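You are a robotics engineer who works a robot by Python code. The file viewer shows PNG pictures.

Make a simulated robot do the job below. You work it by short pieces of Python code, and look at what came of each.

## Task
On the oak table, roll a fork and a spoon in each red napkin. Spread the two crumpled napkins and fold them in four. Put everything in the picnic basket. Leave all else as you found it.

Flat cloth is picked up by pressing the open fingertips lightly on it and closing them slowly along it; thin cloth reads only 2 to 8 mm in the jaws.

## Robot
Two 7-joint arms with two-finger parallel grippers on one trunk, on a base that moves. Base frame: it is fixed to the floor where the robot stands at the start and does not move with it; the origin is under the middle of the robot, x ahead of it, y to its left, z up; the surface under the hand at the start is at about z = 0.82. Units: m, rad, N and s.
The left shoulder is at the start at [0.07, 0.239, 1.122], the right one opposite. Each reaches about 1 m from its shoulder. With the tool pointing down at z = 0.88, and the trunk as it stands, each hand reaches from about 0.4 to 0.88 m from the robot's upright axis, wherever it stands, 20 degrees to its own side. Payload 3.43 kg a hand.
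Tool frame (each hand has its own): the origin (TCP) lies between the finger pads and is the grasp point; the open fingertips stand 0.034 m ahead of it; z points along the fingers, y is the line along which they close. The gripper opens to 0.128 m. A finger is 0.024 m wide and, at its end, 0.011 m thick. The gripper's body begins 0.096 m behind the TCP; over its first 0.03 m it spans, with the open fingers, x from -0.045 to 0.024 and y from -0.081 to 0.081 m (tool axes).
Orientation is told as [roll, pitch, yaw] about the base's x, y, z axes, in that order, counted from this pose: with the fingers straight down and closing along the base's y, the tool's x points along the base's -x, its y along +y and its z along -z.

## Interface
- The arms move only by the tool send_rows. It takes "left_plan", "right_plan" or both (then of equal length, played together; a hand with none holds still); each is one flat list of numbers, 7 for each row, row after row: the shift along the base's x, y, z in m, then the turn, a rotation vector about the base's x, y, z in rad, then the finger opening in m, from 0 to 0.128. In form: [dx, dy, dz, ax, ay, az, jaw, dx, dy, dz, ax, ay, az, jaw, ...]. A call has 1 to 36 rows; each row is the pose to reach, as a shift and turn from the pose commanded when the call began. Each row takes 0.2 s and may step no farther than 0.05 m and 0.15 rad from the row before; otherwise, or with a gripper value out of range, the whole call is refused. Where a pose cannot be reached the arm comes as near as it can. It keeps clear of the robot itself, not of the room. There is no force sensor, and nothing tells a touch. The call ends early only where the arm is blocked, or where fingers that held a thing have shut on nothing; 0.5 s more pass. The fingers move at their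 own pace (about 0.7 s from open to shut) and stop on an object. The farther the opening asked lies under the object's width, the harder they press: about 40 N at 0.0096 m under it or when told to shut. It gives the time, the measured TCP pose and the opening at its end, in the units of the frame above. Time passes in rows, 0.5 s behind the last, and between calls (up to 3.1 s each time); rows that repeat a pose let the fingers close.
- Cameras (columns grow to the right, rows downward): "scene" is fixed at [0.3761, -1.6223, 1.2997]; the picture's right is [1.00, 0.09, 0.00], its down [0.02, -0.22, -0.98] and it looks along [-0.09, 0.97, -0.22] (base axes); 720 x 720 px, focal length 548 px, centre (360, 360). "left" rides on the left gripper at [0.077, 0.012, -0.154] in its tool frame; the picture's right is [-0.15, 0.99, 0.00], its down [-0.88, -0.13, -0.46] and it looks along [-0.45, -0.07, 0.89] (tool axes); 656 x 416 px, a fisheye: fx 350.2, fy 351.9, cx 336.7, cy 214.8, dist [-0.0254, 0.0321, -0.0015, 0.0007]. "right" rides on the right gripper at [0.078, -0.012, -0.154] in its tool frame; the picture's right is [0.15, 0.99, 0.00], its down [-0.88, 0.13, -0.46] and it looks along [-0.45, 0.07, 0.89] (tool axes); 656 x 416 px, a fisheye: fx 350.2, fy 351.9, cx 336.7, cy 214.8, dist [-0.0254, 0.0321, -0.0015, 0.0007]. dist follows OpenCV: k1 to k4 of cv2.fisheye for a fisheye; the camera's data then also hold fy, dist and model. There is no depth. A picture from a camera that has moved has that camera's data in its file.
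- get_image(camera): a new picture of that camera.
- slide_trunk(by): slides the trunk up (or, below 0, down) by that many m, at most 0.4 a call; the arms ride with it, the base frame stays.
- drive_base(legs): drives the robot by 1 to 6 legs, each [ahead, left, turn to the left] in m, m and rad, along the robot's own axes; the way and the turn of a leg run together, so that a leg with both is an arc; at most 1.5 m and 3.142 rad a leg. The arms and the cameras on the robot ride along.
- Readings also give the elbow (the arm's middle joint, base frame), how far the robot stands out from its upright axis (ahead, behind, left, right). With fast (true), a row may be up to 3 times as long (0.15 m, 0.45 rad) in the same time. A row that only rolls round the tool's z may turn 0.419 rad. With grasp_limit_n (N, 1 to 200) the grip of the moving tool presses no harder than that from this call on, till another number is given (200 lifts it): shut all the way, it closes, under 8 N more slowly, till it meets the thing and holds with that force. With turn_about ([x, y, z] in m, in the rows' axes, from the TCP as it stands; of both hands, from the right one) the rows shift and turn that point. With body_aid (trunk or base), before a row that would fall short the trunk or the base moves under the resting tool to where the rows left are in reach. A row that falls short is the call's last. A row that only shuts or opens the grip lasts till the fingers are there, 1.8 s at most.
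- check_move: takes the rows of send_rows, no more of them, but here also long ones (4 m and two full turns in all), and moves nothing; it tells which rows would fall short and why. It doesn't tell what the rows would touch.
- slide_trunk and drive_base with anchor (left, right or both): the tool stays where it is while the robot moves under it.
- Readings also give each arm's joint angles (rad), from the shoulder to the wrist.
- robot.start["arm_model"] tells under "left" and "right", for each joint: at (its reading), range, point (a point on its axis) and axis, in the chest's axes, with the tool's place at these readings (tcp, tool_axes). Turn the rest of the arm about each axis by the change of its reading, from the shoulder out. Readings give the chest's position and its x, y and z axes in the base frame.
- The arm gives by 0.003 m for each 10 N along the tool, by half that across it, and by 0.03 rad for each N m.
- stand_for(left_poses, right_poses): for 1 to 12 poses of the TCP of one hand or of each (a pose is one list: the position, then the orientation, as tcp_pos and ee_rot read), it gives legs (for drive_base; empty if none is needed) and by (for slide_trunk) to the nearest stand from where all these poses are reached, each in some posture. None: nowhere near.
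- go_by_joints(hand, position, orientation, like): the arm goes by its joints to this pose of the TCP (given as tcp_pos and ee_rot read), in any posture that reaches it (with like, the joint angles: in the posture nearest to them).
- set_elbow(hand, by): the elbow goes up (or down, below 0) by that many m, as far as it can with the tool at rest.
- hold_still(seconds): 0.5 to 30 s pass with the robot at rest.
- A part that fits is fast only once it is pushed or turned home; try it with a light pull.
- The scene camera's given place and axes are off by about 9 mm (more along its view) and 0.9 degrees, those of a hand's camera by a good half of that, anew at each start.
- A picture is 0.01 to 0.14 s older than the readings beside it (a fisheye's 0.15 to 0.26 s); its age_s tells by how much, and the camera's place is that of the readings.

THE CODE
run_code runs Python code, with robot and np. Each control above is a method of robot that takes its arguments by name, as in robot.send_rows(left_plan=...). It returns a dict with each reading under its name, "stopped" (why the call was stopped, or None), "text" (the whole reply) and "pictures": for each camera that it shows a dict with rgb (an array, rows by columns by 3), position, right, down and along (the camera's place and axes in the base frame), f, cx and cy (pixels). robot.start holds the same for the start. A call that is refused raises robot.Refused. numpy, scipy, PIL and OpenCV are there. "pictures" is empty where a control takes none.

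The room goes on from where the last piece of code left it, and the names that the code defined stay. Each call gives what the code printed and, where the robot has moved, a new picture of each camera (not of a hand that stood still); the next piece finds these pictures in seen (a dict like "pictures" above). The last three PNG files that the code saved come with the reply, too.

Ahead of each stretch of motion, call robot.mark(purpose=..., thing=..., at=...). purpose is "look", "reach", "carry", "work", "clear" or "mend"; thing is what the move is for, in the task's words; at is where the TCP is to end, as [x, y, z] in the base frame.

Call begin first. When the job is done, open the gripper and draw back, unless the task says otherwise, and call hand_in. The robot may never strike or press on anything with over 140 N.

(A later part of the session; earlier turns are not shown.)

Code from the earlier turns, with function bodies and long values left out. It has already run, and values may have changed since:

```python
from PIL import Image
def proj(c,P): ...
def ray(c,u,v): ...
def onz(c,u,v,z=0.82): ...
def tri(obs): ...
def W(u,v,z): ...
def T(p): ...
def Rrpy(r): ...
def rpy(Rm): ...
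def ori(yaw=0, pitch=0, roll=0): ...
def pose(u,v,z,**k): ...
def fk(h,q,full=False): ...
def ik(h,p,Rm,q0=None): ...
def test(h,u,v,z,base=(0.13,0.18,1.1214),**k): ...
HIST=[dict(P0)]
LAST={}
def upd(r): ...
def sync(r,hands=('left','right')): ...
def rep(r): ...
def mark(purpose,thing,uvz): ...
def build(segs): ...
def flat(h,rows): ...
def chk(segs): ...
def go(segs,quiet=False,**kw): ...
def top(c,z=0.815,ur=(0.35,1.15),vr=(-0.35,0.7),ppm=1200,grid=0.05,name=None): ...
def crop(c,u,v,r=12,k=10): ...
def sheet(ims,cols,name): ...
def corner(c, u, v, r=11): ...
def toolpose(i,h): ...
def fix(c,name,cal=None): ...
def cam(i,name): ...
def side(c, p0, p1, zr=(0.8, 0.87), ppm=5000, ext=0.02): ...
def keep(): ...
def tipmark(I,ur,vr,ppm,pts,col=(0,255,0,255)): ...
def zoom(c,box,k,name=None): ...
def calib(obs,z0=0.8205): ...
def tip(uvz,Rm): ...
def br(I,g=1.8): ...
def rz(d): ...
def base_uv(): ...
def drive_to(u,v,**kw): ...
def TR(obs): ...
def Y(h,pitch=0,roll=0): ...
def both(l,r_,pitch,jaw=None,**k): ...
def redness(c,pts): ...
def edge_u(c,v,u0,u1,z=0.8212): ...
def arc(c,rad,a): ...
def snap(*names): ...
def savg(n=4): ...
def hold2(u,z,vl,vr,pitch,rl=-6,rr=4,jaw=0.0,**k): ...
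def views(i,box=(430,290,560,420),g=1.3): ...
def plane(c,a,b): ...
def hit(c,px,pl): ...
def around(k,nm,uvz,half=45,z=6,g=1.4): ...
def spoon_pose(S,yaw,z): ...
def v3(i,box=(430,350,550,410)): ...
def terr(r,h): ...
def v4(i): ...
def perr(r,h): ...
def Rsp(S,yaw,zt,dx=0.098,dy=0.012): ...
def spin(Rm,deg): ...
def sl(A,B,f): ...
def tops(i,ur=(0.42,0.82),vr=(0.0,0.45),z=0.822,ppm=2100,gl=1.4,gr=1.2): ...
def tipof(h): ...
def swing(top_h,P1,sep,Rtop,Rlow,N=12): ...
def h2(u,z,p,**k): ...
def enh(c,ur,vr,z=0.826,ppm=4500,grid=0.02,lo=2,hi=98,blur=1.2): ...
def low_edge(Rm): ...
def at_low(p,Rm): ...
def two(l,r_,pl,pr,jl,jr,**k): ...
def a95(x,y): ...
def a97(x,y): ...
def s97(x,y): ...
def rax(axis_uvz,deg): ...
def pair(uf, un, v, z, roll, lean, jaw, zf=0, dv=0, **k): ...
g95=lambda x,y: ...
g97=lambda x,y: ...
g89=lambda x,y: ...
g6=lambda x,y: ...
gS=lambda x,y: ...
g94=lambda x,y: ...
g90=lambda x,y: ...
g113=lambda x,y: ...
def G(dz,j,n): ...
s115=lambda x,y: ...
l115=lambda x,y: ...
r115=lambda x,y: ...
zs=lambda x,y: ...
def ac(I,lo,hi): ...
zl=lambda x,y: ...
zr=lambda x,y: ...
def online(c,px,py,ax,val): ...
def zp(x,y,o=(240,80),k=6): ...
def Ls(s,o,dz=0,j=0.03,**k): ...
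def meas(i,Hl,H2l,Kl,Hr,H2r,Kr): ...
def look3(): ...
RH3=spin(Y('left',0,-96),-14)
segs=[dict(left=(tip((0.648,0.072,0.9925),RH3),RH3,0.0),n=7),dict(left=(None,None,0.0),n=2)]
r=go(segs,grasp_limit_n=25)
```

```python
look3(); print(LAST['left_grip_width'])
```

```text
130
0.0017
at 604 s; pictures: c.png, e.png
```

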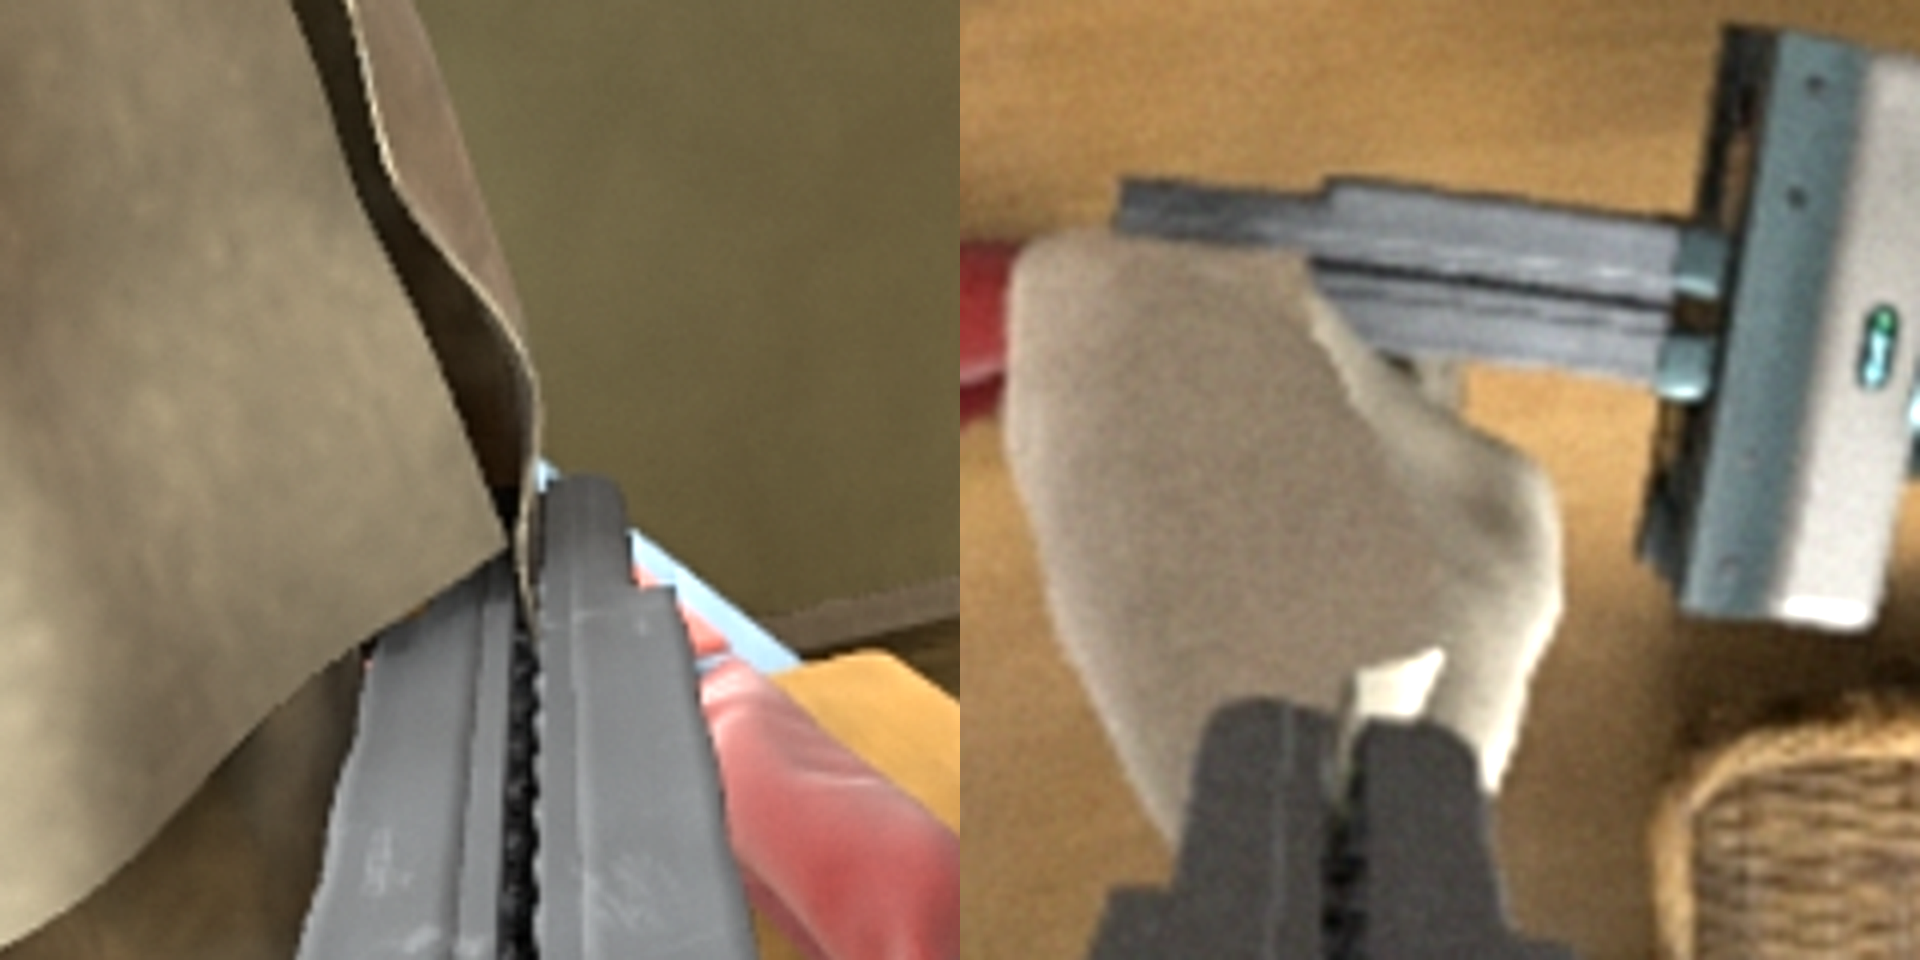

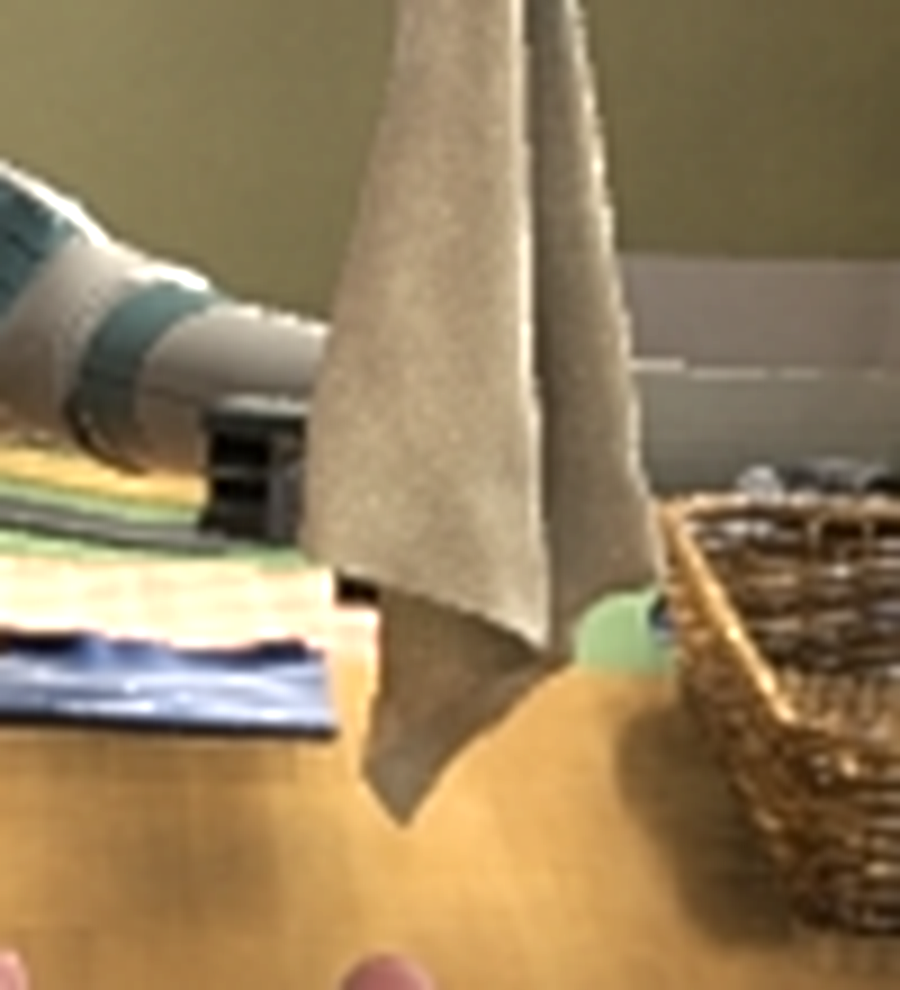

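```python
segs=swing('right',(0.58,0.125,1.19),0.26,Y('right',0,26),Y('left',0,-6),N=16)
r=chk(segs)
if 'every row' in r['text']:
    mark('work','grey napkin: spread',tip((0.58,0.385,1.19),Y('left',0,-6)))
    r=go(segs,grasp_limit_n=25)
```

```text
16 rows: every row is in reach
t 607.7 stopped: None
left uvz [0.5807 0.3892 1.2237] err mm [ 0.7  0.7 -0.1] rot err [-0.  0. -0.] jaw 0.0017 q [ 2.37  0.69 -1.9   2.17 -0.92  1.33 -0.25]
right uvz [0.5803 0.1108 1.2204] err mm [ 0.3  0.7 -0.2] rot err [ 0.003 -0.002 -0.003] jaw 0.0017 q [ 2.2   0.91 -1.74  2.24 -0.95  1.15 -0.28]
at 608 s; pictures: scene, right, left
```

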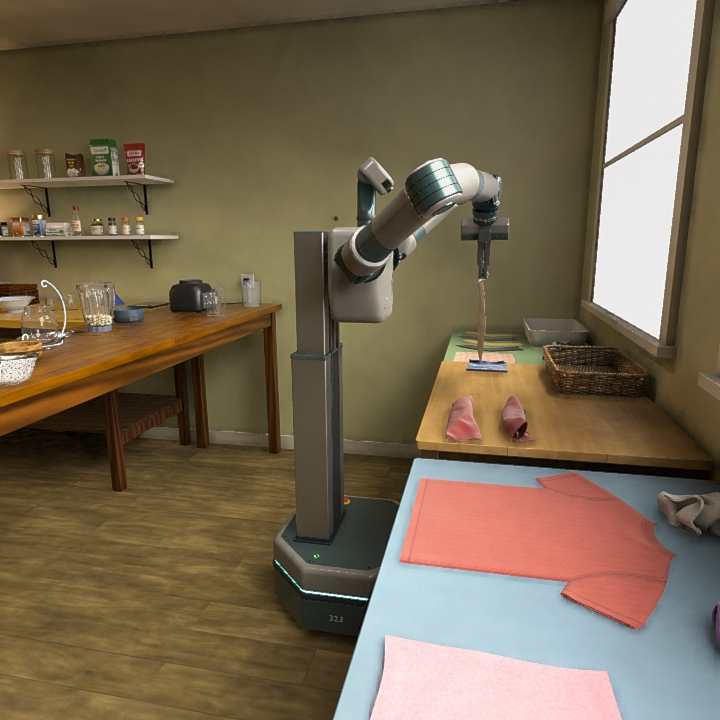

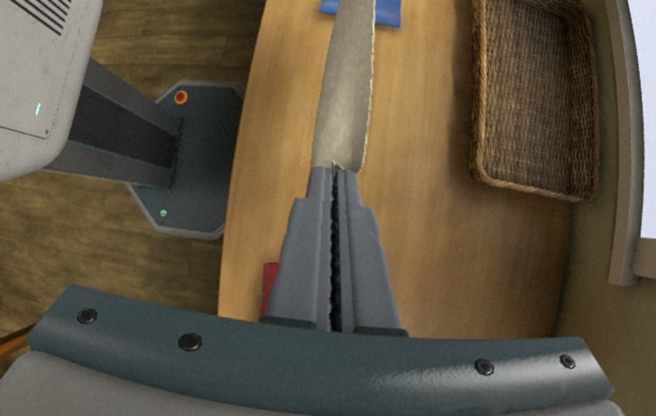

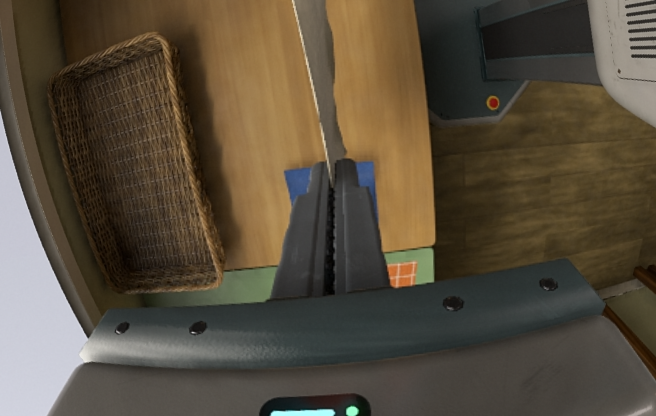

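```python
snap('left','right','scene'); i=keep(); print(i)
sheet([br(zoom(HIST[i]['left'],(240,0,420,220),4.5),1.5),br(zoom(HIST[i]['right'],(250,0,430,220),4.5),1.3),br(zoom(HIST[i]['scene'],(460,260,510,380),8),1.3)],3,'/tmp/c.png')
Image.open('/tmp/c.png').crop((0,0,2020,990)).resize((1900,931)).save('/tmp/c.png')
S=cam(i,'scene')
for v in (0.11,0.39): print(online(S,481,361,1,v))
```

```text
131
[0.5827 0.11   0.9396]
[0.5832 0.39   0.8786]
at 609 s; pictures: c.png
```

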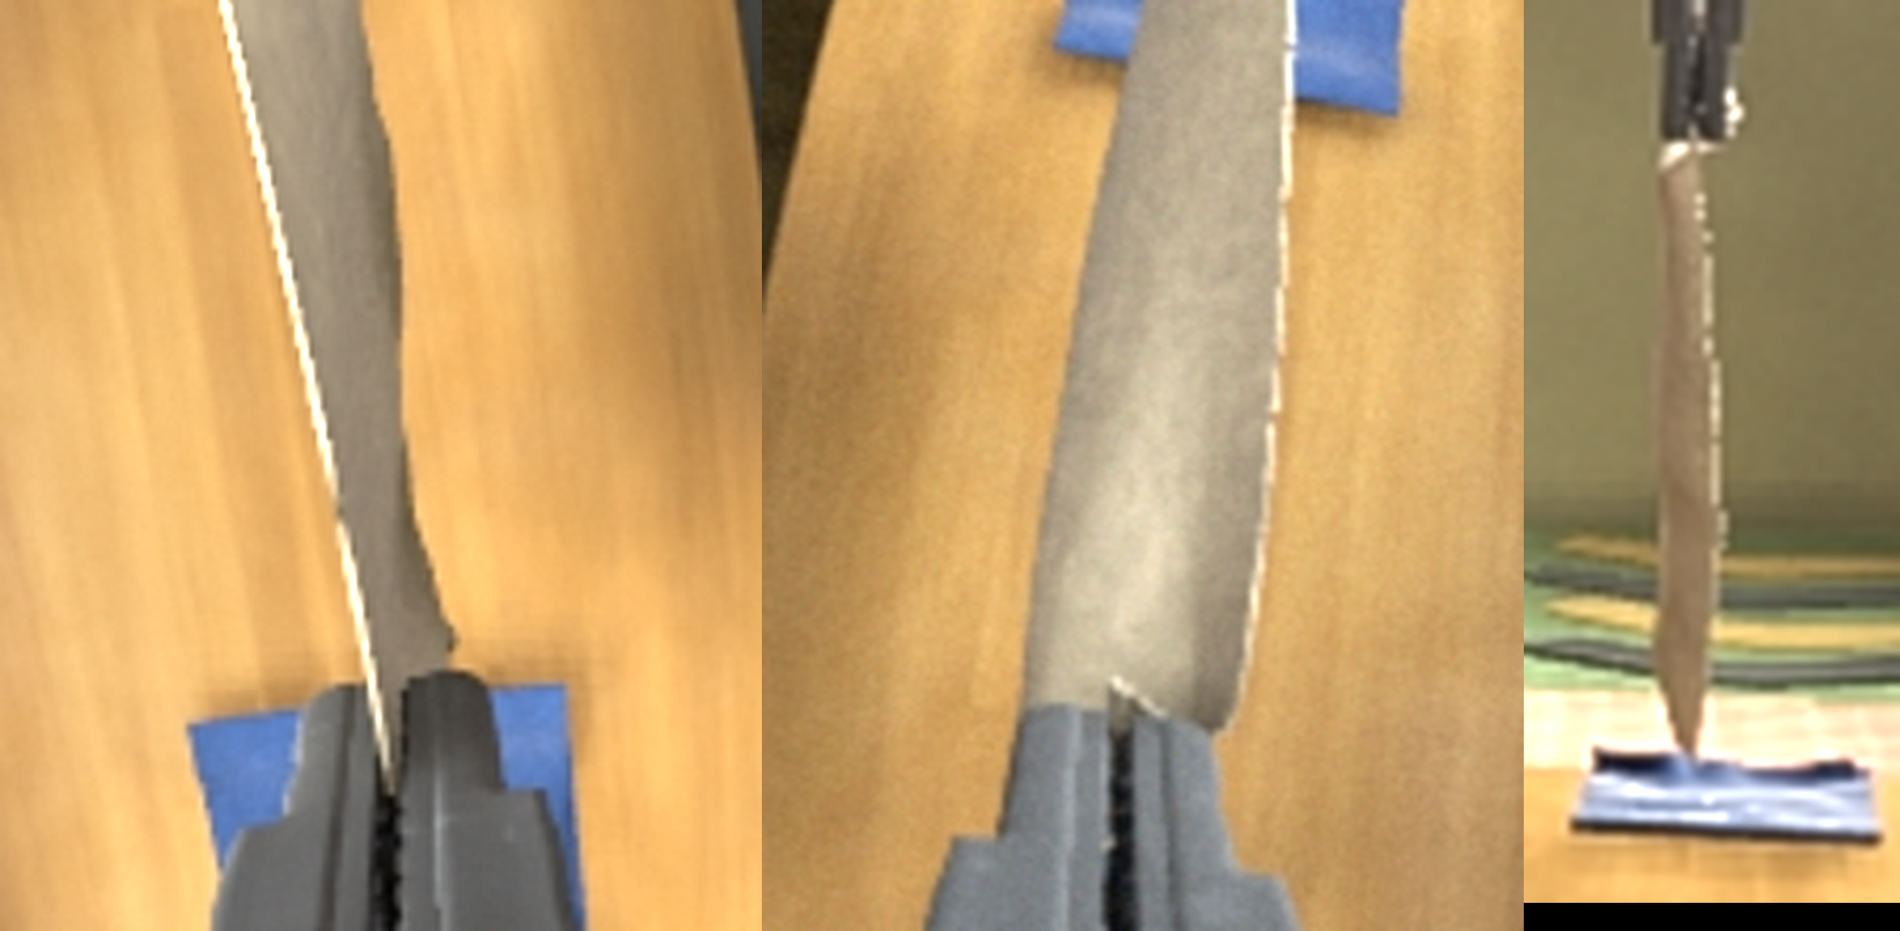

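```python
b0=base_uv()[0]
def lay(du=0,dv=0,vl=0.388,vr=0.124):
    P=[(0.402,1.10,-1,4),(0.400,0.99,0,4),(0.415,0.93,1,2),(0.465,0.885,3,2),(0.56,0.862,6,3),(0.65,0.846,10,3),(0.695,0.837,12,2),(0.712,0.833,13,2)]
    return [hold2(u+du,z,vl+dv,vr+dv,p,rl=-6,rr=10,n=n) for u,z,p,n in P]
def rel(du=0,dv=0,vl=0.388,vr=0.124):
    P=[(0.719,0.834,13,0.018),(0.731,0.839,9,0.032),(0.752,0.847,4,0.03),(0.767,0.865,0,0.024),(0.765,0.90,0,0.03)]
    return [hold2(u+du,z,vl+dv,vr+dv,p,rl=-6,rr=10,jaw=j,n=2) for u,z,p,j in P]
def f1(du=0,dv=0):
    P=[(0.722,0.82,0),(0.68,0.89,-3),(0.605,0.926,-11),(0.52,0.88,-21),(0.485,0.836,-24),(0.465,0.839,-14),(0.441,0.846,-6),(0.42,0.862,0),(0.43,0.93,0)]
    return [hold2(u+du,z,0.385+dv,0.125+dv,p,rl=0,rr=0,n=2) for u,z,p in P]
for bu in (-0.015,-0.035):
    du=b0[0]-bu; dv=b0[1]-0.255
    print(bu); chk(lay(du,dv)+rel(du,dv)); chk([hold2(0.65+du,1.0,0.385,0.125,0)]+f1(du,dv))
```

```text
-0.015
32 rows: every row is in reach
29 rows: every row is in reach
-0.035
32 rows: every row is in reach
30 rows: every row is in reach
at 609 s; pictures: scene
```

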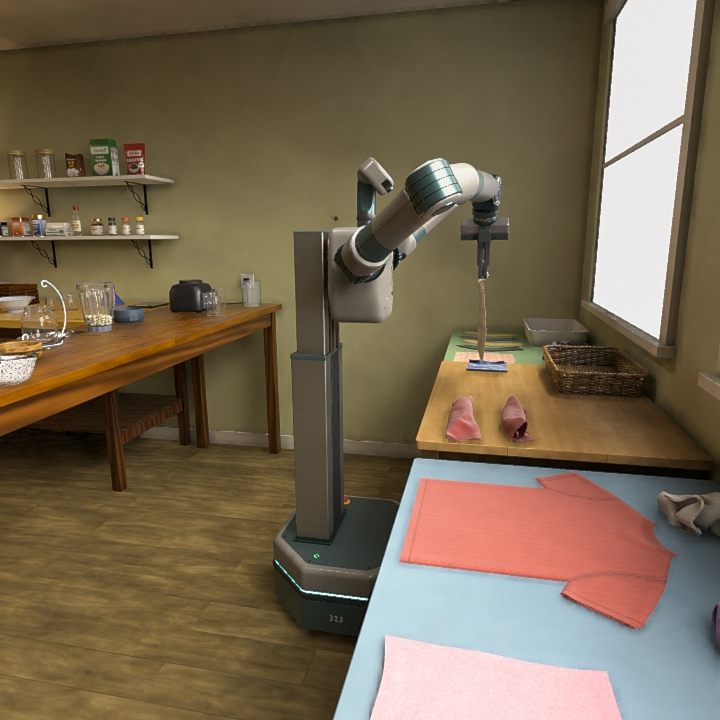

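```python
mark('work','grey napkin: spread',tip((0.712,0.388,0.833),Y('left',13,-6)))
r=drive_to(-0.025,0.25)
segs=lay()
r=chk(segs)
if 'every row' in r['text']:
    r=go(segs,grasp_limit_n=25)
```

```text
t 611.0 stopped: None
left uvz [0.4034 0.3919 1.2232] err mm [0. 0. 0.] rot err [0. 0. 0.] jaw 0.0017 q [ 2.37  0.69 -1.9   2.17 -0.92  1.33 -0.25]
right uvz [0.4034 0.1134 1.2199] err mm [0. 0. 0.] rot err [0. 0. 0.] jaw 0.0017 q [ 2.2   0.91 -1.74  2.24 -0.95  1.15 -0.28]
base (array([-0.02377278,  0.2461747 ]), -0.116)
22 rows: every row is in reach
t 616.2 stopped: None
left uvz [0.7191 0.3913 0.8654] err mm [-0.5 -0.1 -0.5] rot err [-0.     0.     0.002] jaw 0.0017 q [ 1.5   0.17 -2.    0.69 -1.06  1.4  -1.16]
right uvz [0.7194 0.1187 0.8652] err mm [-0.3  0.4 -0.4] rot err [ 0.005 -0.004 -0.004] jaw 0.0017 q [ 1.48  0.22 -1.91  0.74 -1.1   1.38 -1.14]
at 616 s; pictures: scene, right, left
```

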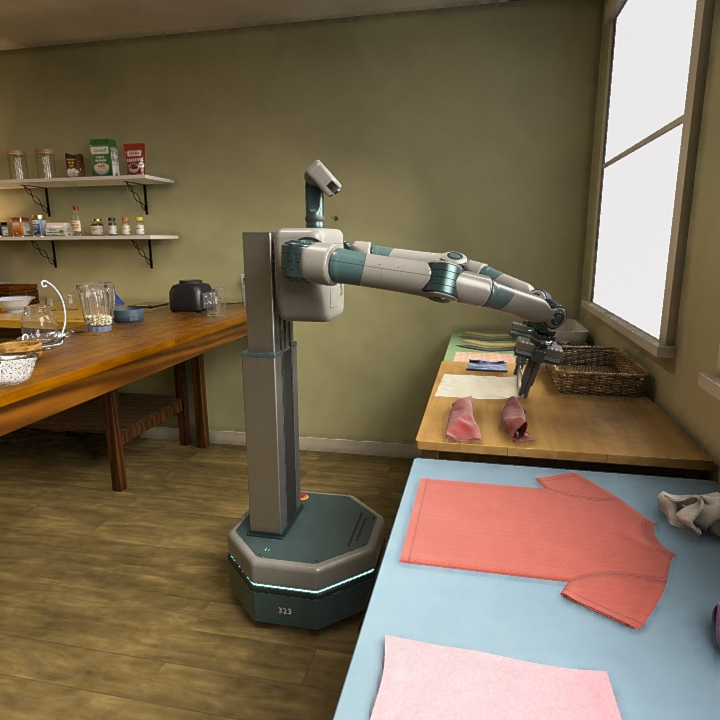

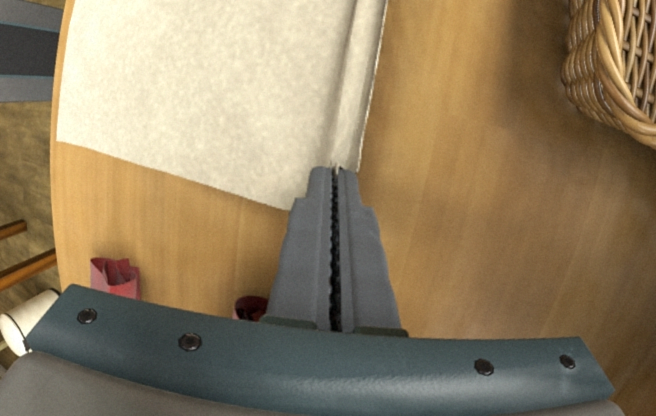

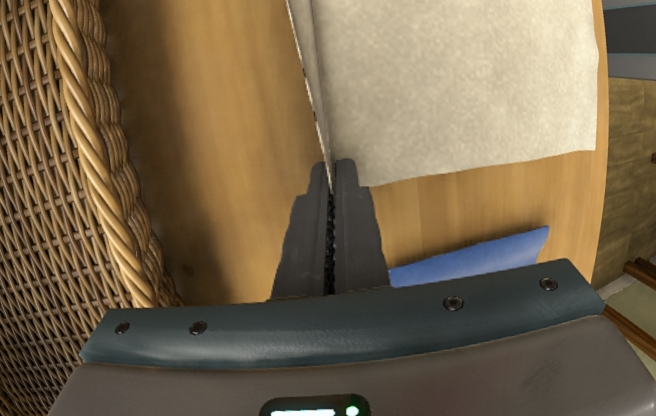

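```python
mark('clear','grey napkin, spread flat',tip((0.748,0.385,0.91),Y('left',0,0)))
P=[(0.719,0.834,13,0.018,-6,10),(0.731,0.839,9,0.032,-5,8),(0.752,0.847,4,0.03,-3,5),(0.766,0.866,0,0.024,-1,2),(0.750,0.91,0,0.042,0,0)]
segs=[hold2(u,z,0.388,0.124,p,rl=a,rr=b,jaw=j,n=2) for u,z,p,j,a,b in P]
r=chk(segs)
if 'every row' in r['text']: r=go(segs)
```

```text
10 rows: every row is in reach
t 619.8 stopped: None
left uvz [0.7493 0.3881 0.9438] err mm [-0.7  0.1 -0.2] rot err [ 0.002 -0.    -0.005] jaw 0.0419 q [ 1.7   0.21 -2.1   0.95 -1.17  1.25 -0.95]
right uvz [0.7493 0.1251 0.9435] err mm [-0.7  1.1 -0.5] rot err [ 0.004 -0.002  0.003] jaw 0.0422 q [ 1.67  0.23 -2.03  0.97 -1.24  1.27 -0.89]
at 620 s; pictures: scene, right, left
```

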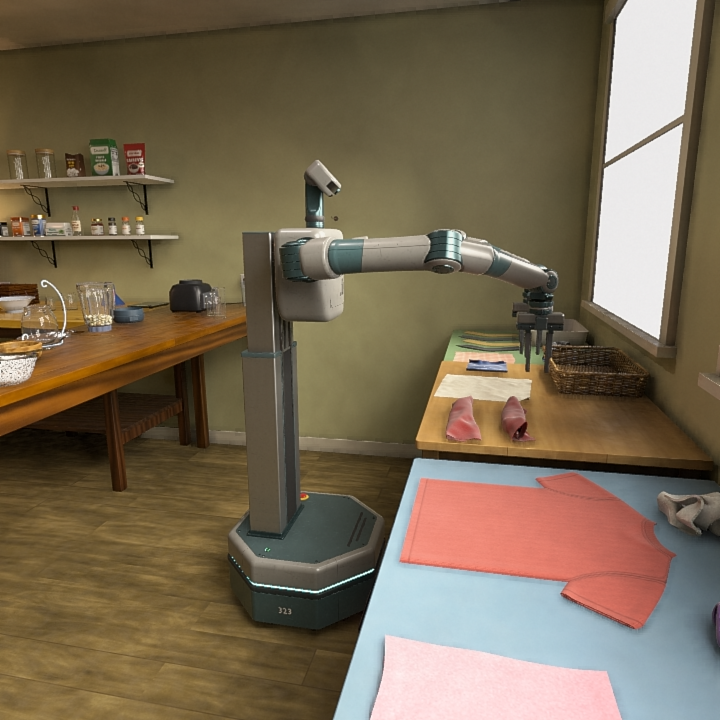

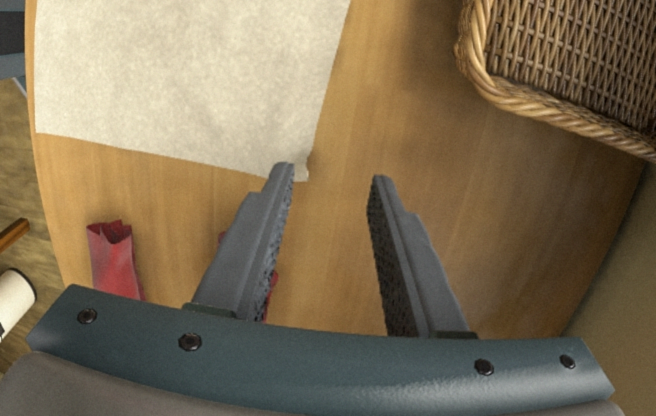

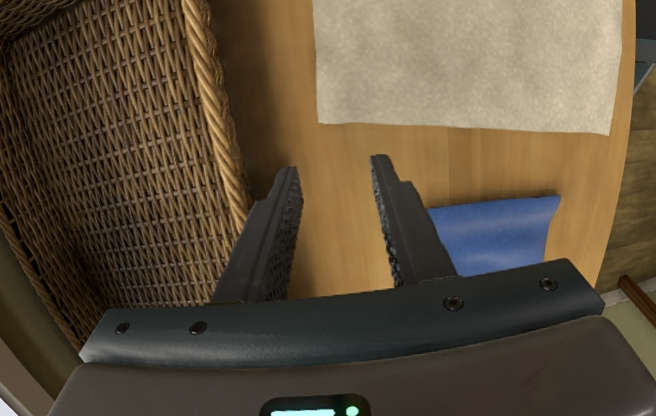

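```python
snap('left','right','scene'); i=keep(); print(i)
tops(i,ur=(0.42,0.84),vr=(0.04,0.47),z=0.822,ppm=2200,gl=1.1,gr=1.0)
br(zoom(HIST[i]['scene'],(425,350,565,420),10),1.0).save('/tmp/e.png')
```

```text
132
at 620 s; pictures: b.png, e.png
```

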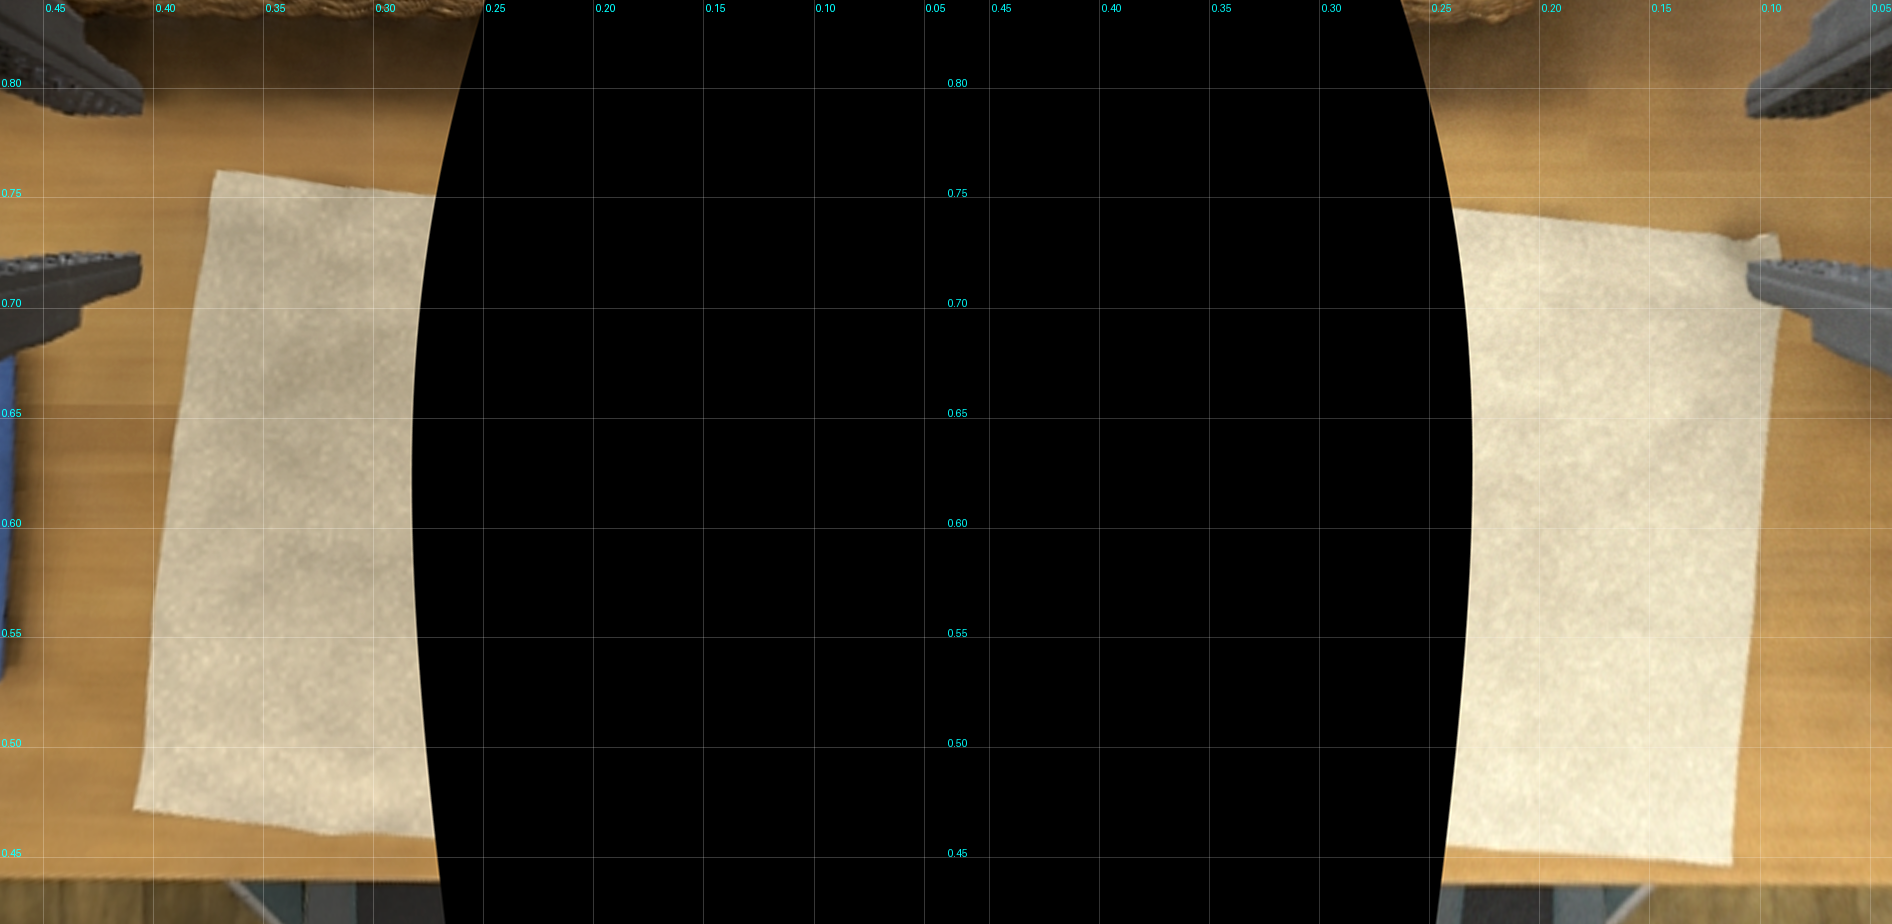

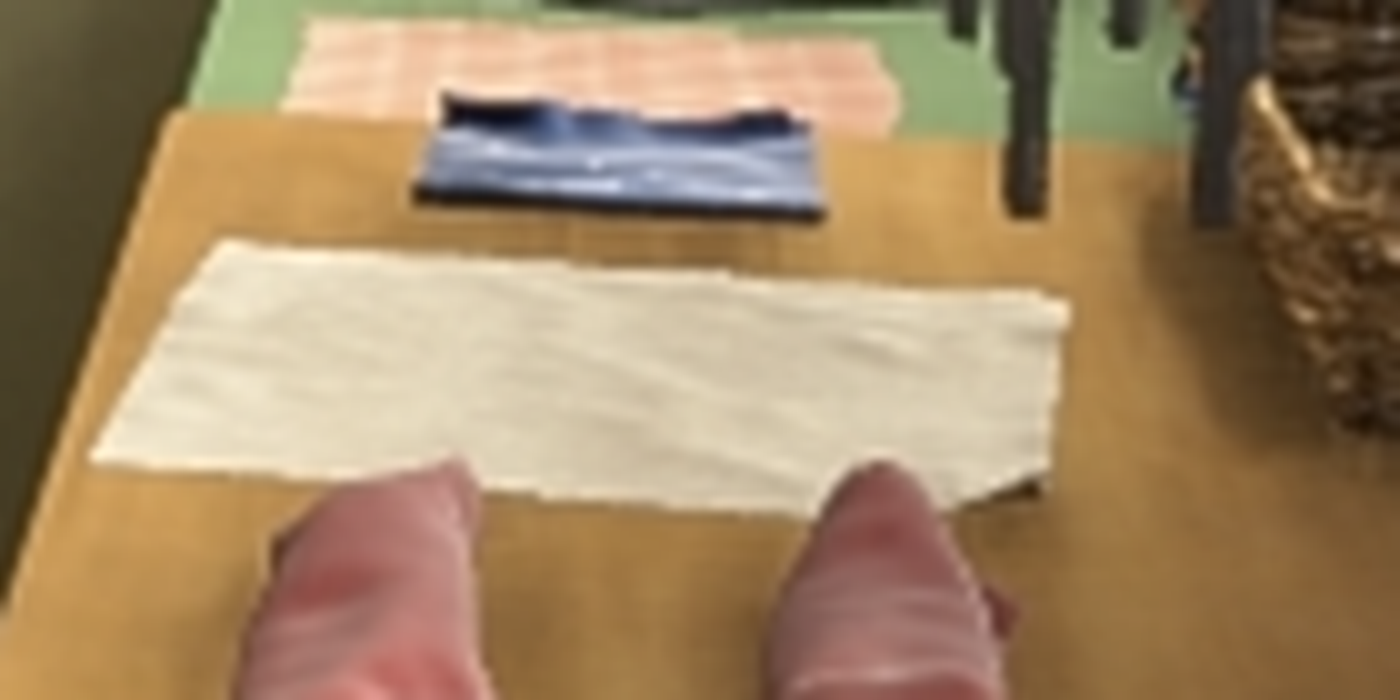

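```python
ang=-5.7
FL0=np.array([0.760,0.348]); FR0=np.array([0.7335,0.118])
FL1=np.array([0.4697,0.385]); FR1=np.array([0.4497,0.141])
def F1(s,z,p,jaw,**k):
    a,b=spin(Y('left',p),ang),spin(Y('right',p),ang)
    l=FL0+(FL1-FL0)*s/np.linalg.norm(FL1-FL0); 
    r_=FR0+(FR1-FR0)*s/np.linalg.norm(FL1-FL0)
    return dict(left=(tip((*l,z),a),a,jaw),right=(tip((*r_,z),b),b,jaw),**k)
print(np.linalg.norm(FL1-FL0),np.linalg.norm(FR1-FR0))
segs=[F1(0.012,0.845,0,0.042,n=3),F1(0.012,0.818,0,0.042,n=2),F1(0.033,0.818,0,0.0,n=8),F1(0.033,0.818,0,0.0,n=1),F1(0.038,0.845,0,0.0,n=2)]
r=chk(segs)
if 'every row' in r['text']:
    mark('reach','grey napkin, far hem',tip((0.727,0.352,0.818),Y('left')))
    r=go(segs,grasp_limit_n=25)
```

```text
0.2926484067955949 0.28473046904045946
16 rows: every row is in reach
t 623.9 stopped: None
left uvz [0.7214 0.3525 0.8795] err mm [-1.  -0.3  0.5] rot err [ 0.001 -0.005 -0.002] jaw 0.002 q [ 1.62  0.19 -2.11  1.04 -1.25  1.14 -0.91]
right uvz [0.6961 0.1222 0.8787] err mm [-0.5  1.3 -0.3] rot err [0.002 0.004 0.004] jaw 0.0017 q [ 1.64  0.3  -2.1   1.22 -1.31  1.12 -0.62]
at 624 s; pictures: scene, right, left
```

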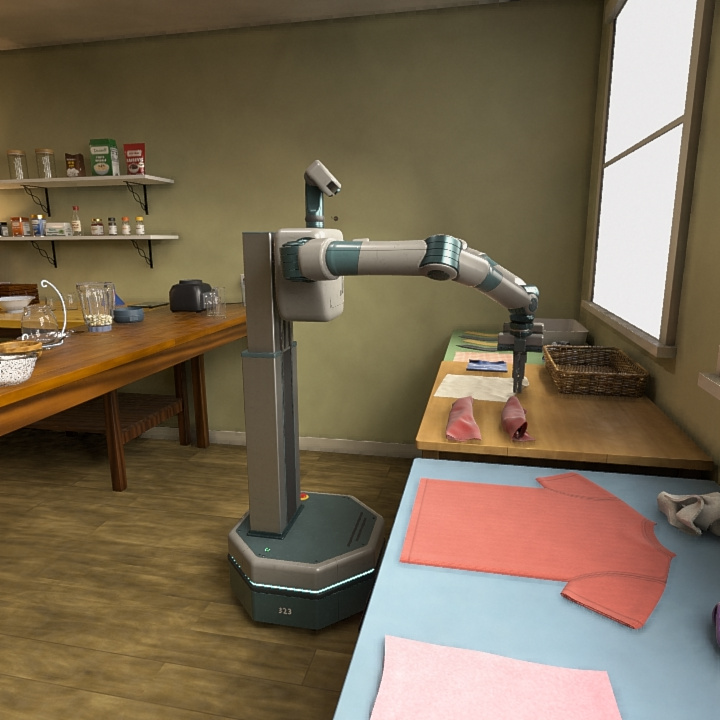

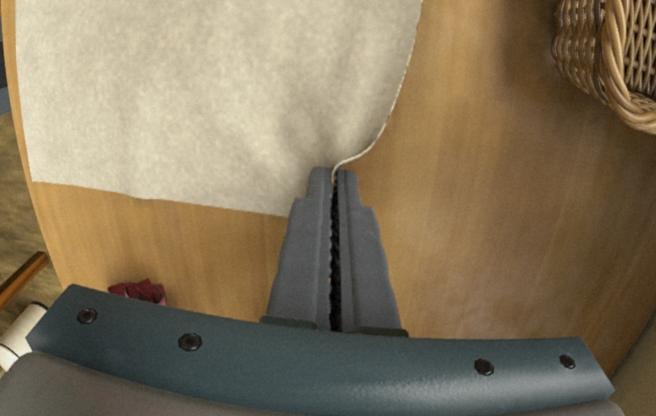

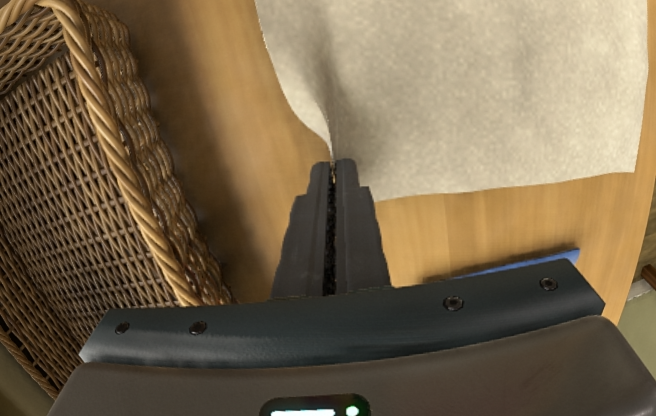

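```python
def F1w(s,z,p,jaw,w=0,**k):
    a,b=spin(Y('left',p),ang),spin(Y('right',p),ang)
    f=s/np.linalg.norm(FL1-FL0); e=np.array([0.099,0.995])*w/2
    l=FL0+(FL1-FL0)*f+e; r_=FR0+(FR1-FR0)*f-e
    return dict(left=(tip((*l,z),a),a,jaw),right=(tip((*r_,z),b),b,jaw),**k)
segs=[F1w(0.066,0.892,-3,0,0.006,n=2),F1w(0.11,0.921,-7,0,0.006,n=2),F1w(0.15,0.925,-11,0,0.005,n=2),F1w(0.20,0.912,-16,0,0.003,n=2),F1w(0.238,0.876,-21,0,0.002,n=2),F1w(0.254,0.848,-24,0,0.001,n=2)]
r=chk(segs)
if 'every row' in r['text']:
    mark('work','grey napkin: first fold',tip((0.50,0.381,0.836),Y('left',-24)))
    r=go(segs,grasp_limit_n=25)
```

```text
12 rows: every row is in reach
t 627.1 stopped: None
left uvz [0.4929 0.3821 0.8792] err mm [-1.4  0.1  0.1] rot err [-0.003  0.002  0.002] jaw 0.0023 q [ 1.69  0.52 -2.21  2.26 -2.35  1.15  0.31]
right uvz [0.4722 0.1405 0.8794] err mm [-1.2  1.7  0.3] rot err [ 0.002 -0.     0.007] jaw 0.0017 q [ 1.71  0.38 -2.24  2.29 -2.3   1.26  0.66]
at 627 s; pictures: scene, right, left
```

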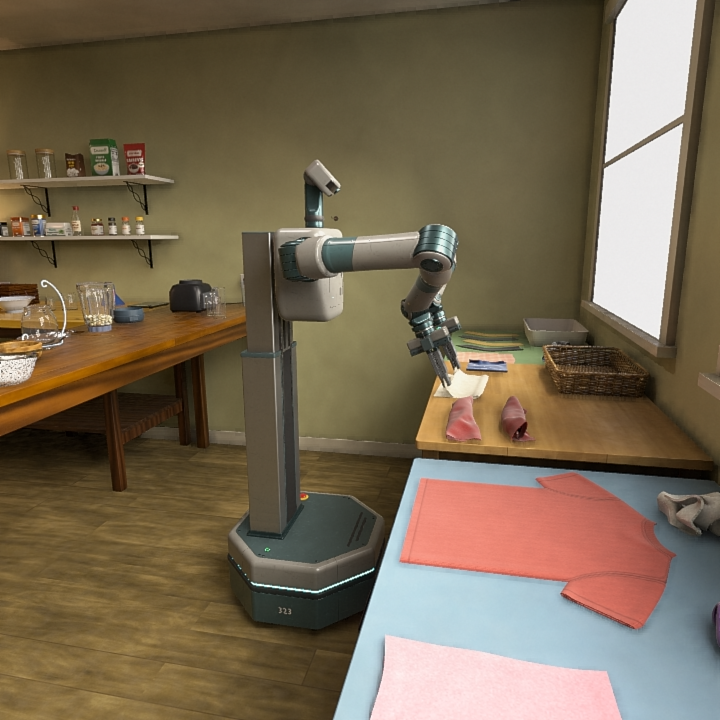

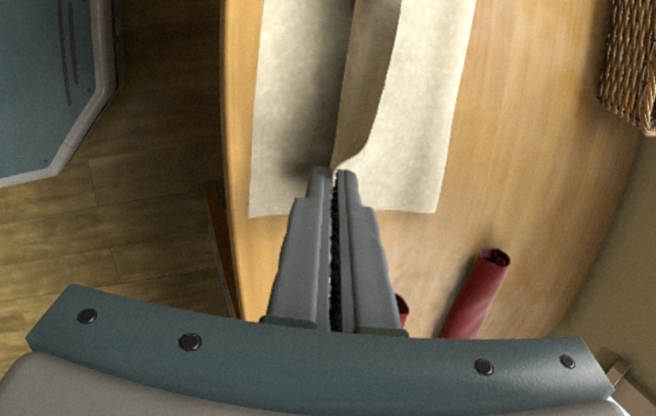

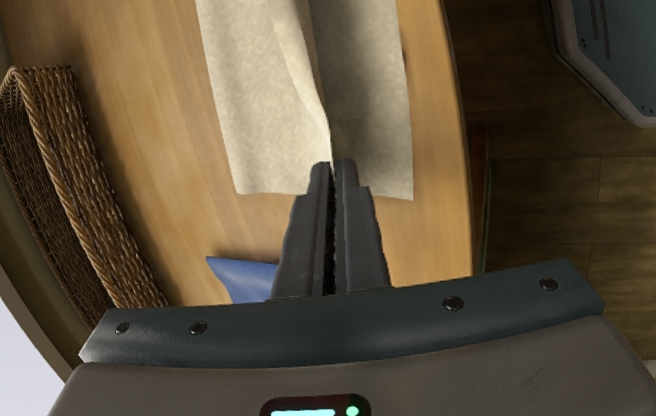

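```python
snap('left','right','scene'); i=keep(); print(i)
tops(i,ur=(0.40,0.70),vr=(0.04,0.47),z=0.823,ppm=2200,gl=1.1,gr=1.0)
br(zoom(HIST[i]['scene'],(425,350,545,420),10),1.0).save('/tmp/e.png')
```

```text
133
at 627 s; pictures: b.png, e.png
```

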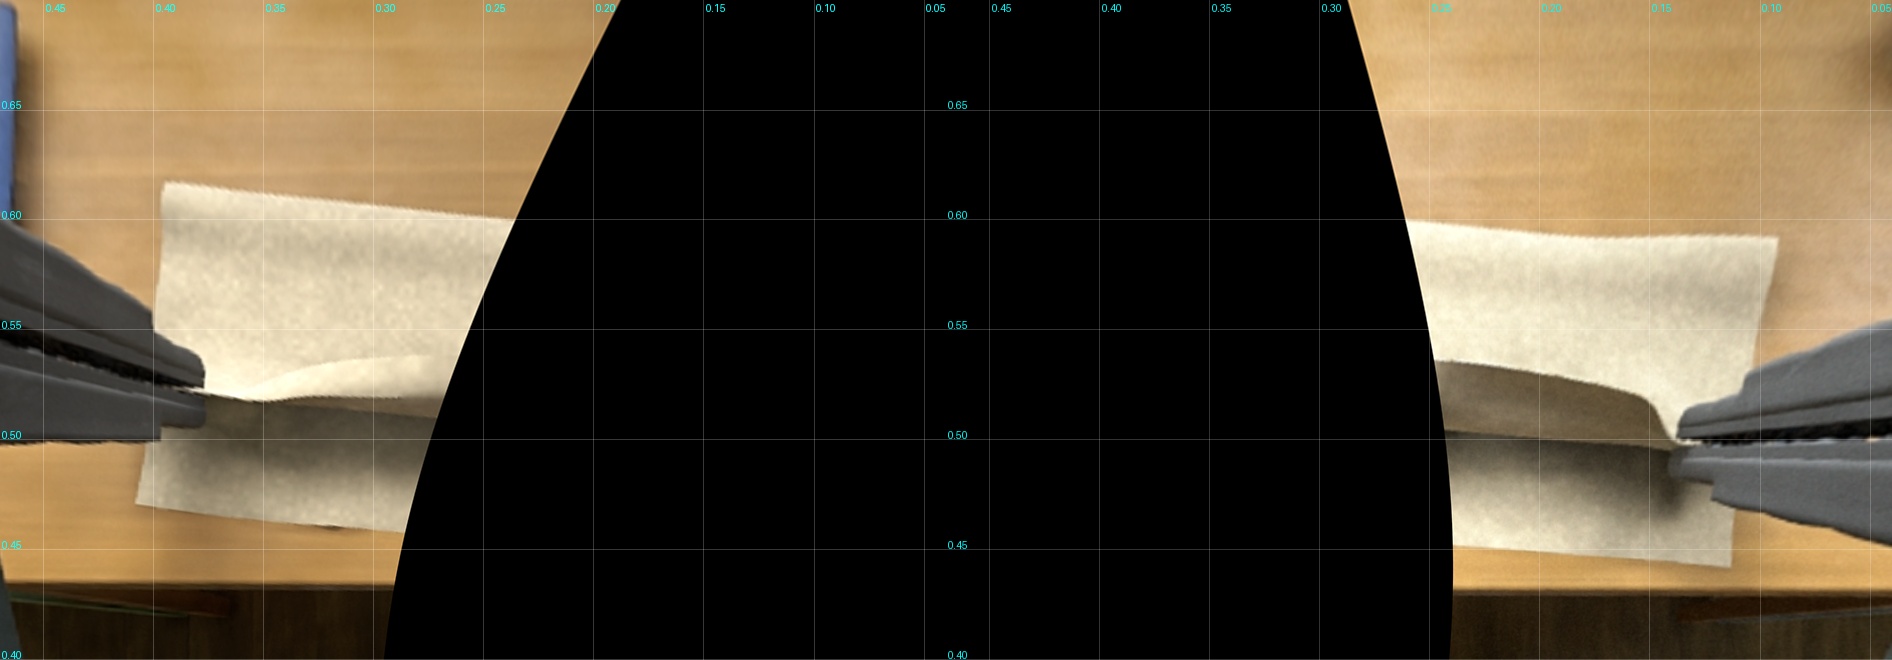

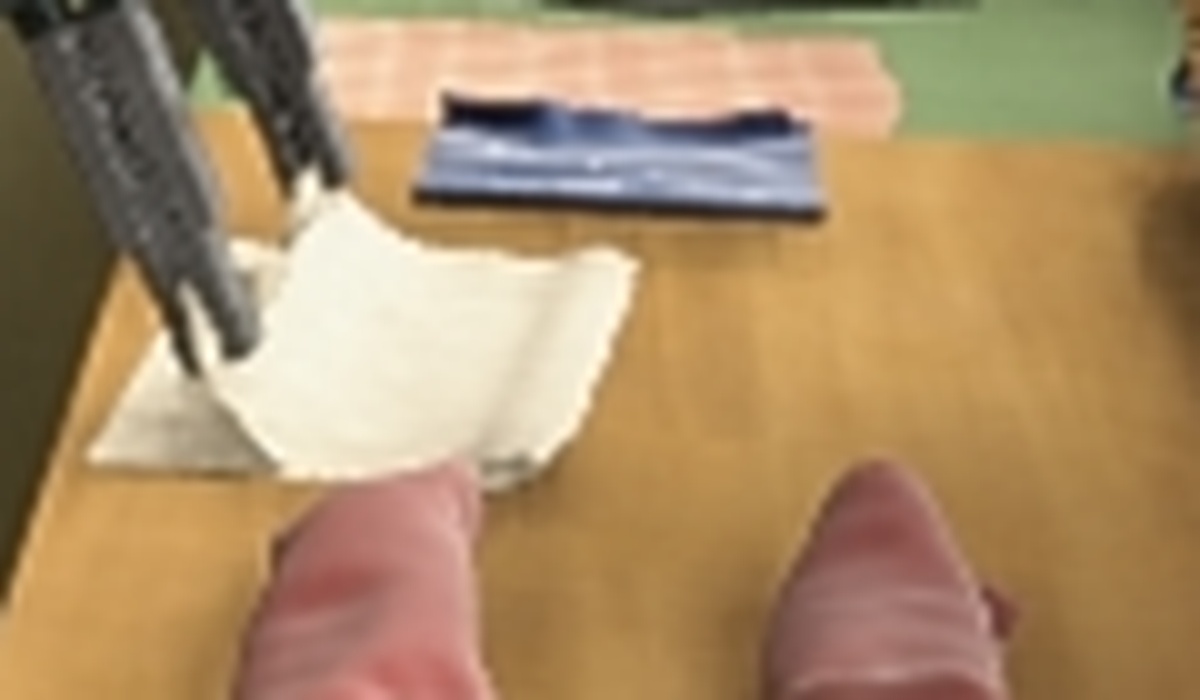

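```python
def F1r(s,z,p,jaw,w=0,ro=0,**k):
    a,b=spin(Y('left',p,-ro),ang),spin(Y('right',p,ro),ang)
    f=s/np.linalg.norm(FL1-FL0); e=np.array([0.099,0.995])*w/2
    l=FL0+(FL1-FL0)*f+e; r_=FR0+(FR1-FR0)*f-e
    return dict(left=(tip((*l,z),a),a,jaw),right=(tip((*r_,z),b),b,jaw),**k)
for p in (-42,-36,-30):
    segs=[F1r(0.264,0.838,p,0,0.004,11,n=4)]
    r=chk(segs+[F1r(0.271,0.839,p,0.016,0.004,11,n=2),F1r(0.285,0.842,p+12,0.03,0.004,8,n=2),F1r(0.308,0.847,-10,0.03,0.004,4,n=2),F1r(0.33,0.864,0,0.03,0.004,0,n=2)])
    if 'every row' in r['text']: break
print(p)
if 'every row' in r['text']: r=go(segs,grasp_limit_n=25)
```

```text
13 rows: left hand would fall short: row 4, 5, 6 (row 4: joint 5 at its end (1 is at the shoulder); short by 0.004 m and 0.052 rad; another posture of the arm reaches the last pose; with body_aid the robot looks for a place from which the rows are in reach)
12 rows: every row is in reach
-36
t 628.4 stopped: None
left uvz [0.4773 0.3903 0.8657] err mm [-1.7 -0.3  0.7] rot err [-0.002 -0.003 -0.001] jaw 0.0023 q [ 1.43  0.73 -2.1   2.38 -2.82  1.21  0.4 ]
right uvz [0.4553 0.1354 0.8655] err mm [-1.6  1.9  0.5] rot err [0.003 0.001 0.004] jaw 0.0017 q [ 1.47  0.51 -2.19  2.42 -2.78  1.48  0.79]
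at 628 s; pictures: scene, right, left
```

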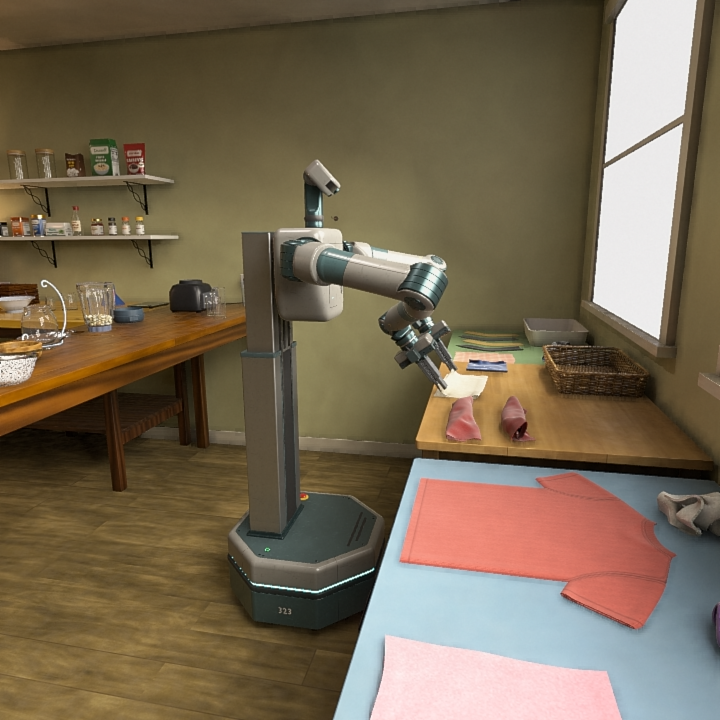

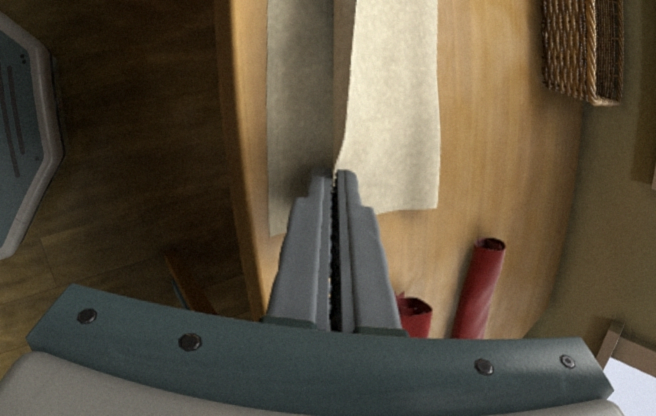

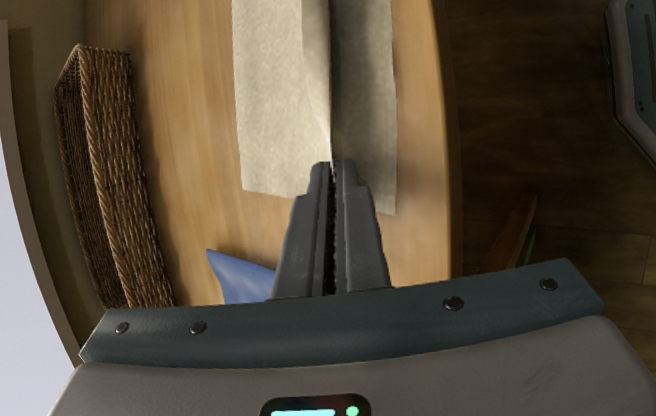

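```python
segs=[F1r(0.271,0.839,-36,0.016,0.004,11,n=2),F1r(0.284,0.842,-24,0.03,0.004,8,n=2),F1r(0.307,0.848,-10,0.03,0.004,4,n=2),F1r(0.328,0.866,0,0.03,0.004,0,n=2),F1r(0.30,0.93,0,0.042,0.004,0,n=2),F1r(0.24,0.98,0,0.042,0.004,0,n=2)]
r=chk(segs)
if 'every row' in r['text']:
    mark('clear','grey napkin, folded once',tip((0.52,0.38,0.98),Y('left')))
    r=go(segs)
```

```text
12 rows: every row is in reach
t 631.4 stopped: None
left uvz [0.5209 0.3808 1.0145] err mm [-1.2  0.4  0.5] rot err [0.003 0.002 0.   ] jaw 0.0422 q [ 1.91  0.53 -2.    1.96 -1.39  1.24 -0.35]
right uvz [0.4992 0.1364 1.0144] err mm [-1.3  1.6  0.4] rot err [ 0.003  0.003 -0.   ] jaw 0.0419 q [ 1.9   0.53 -1.96  2.03 -1.41  1.25 -0.04]
at 631 s; pictures: scene, right, left
```

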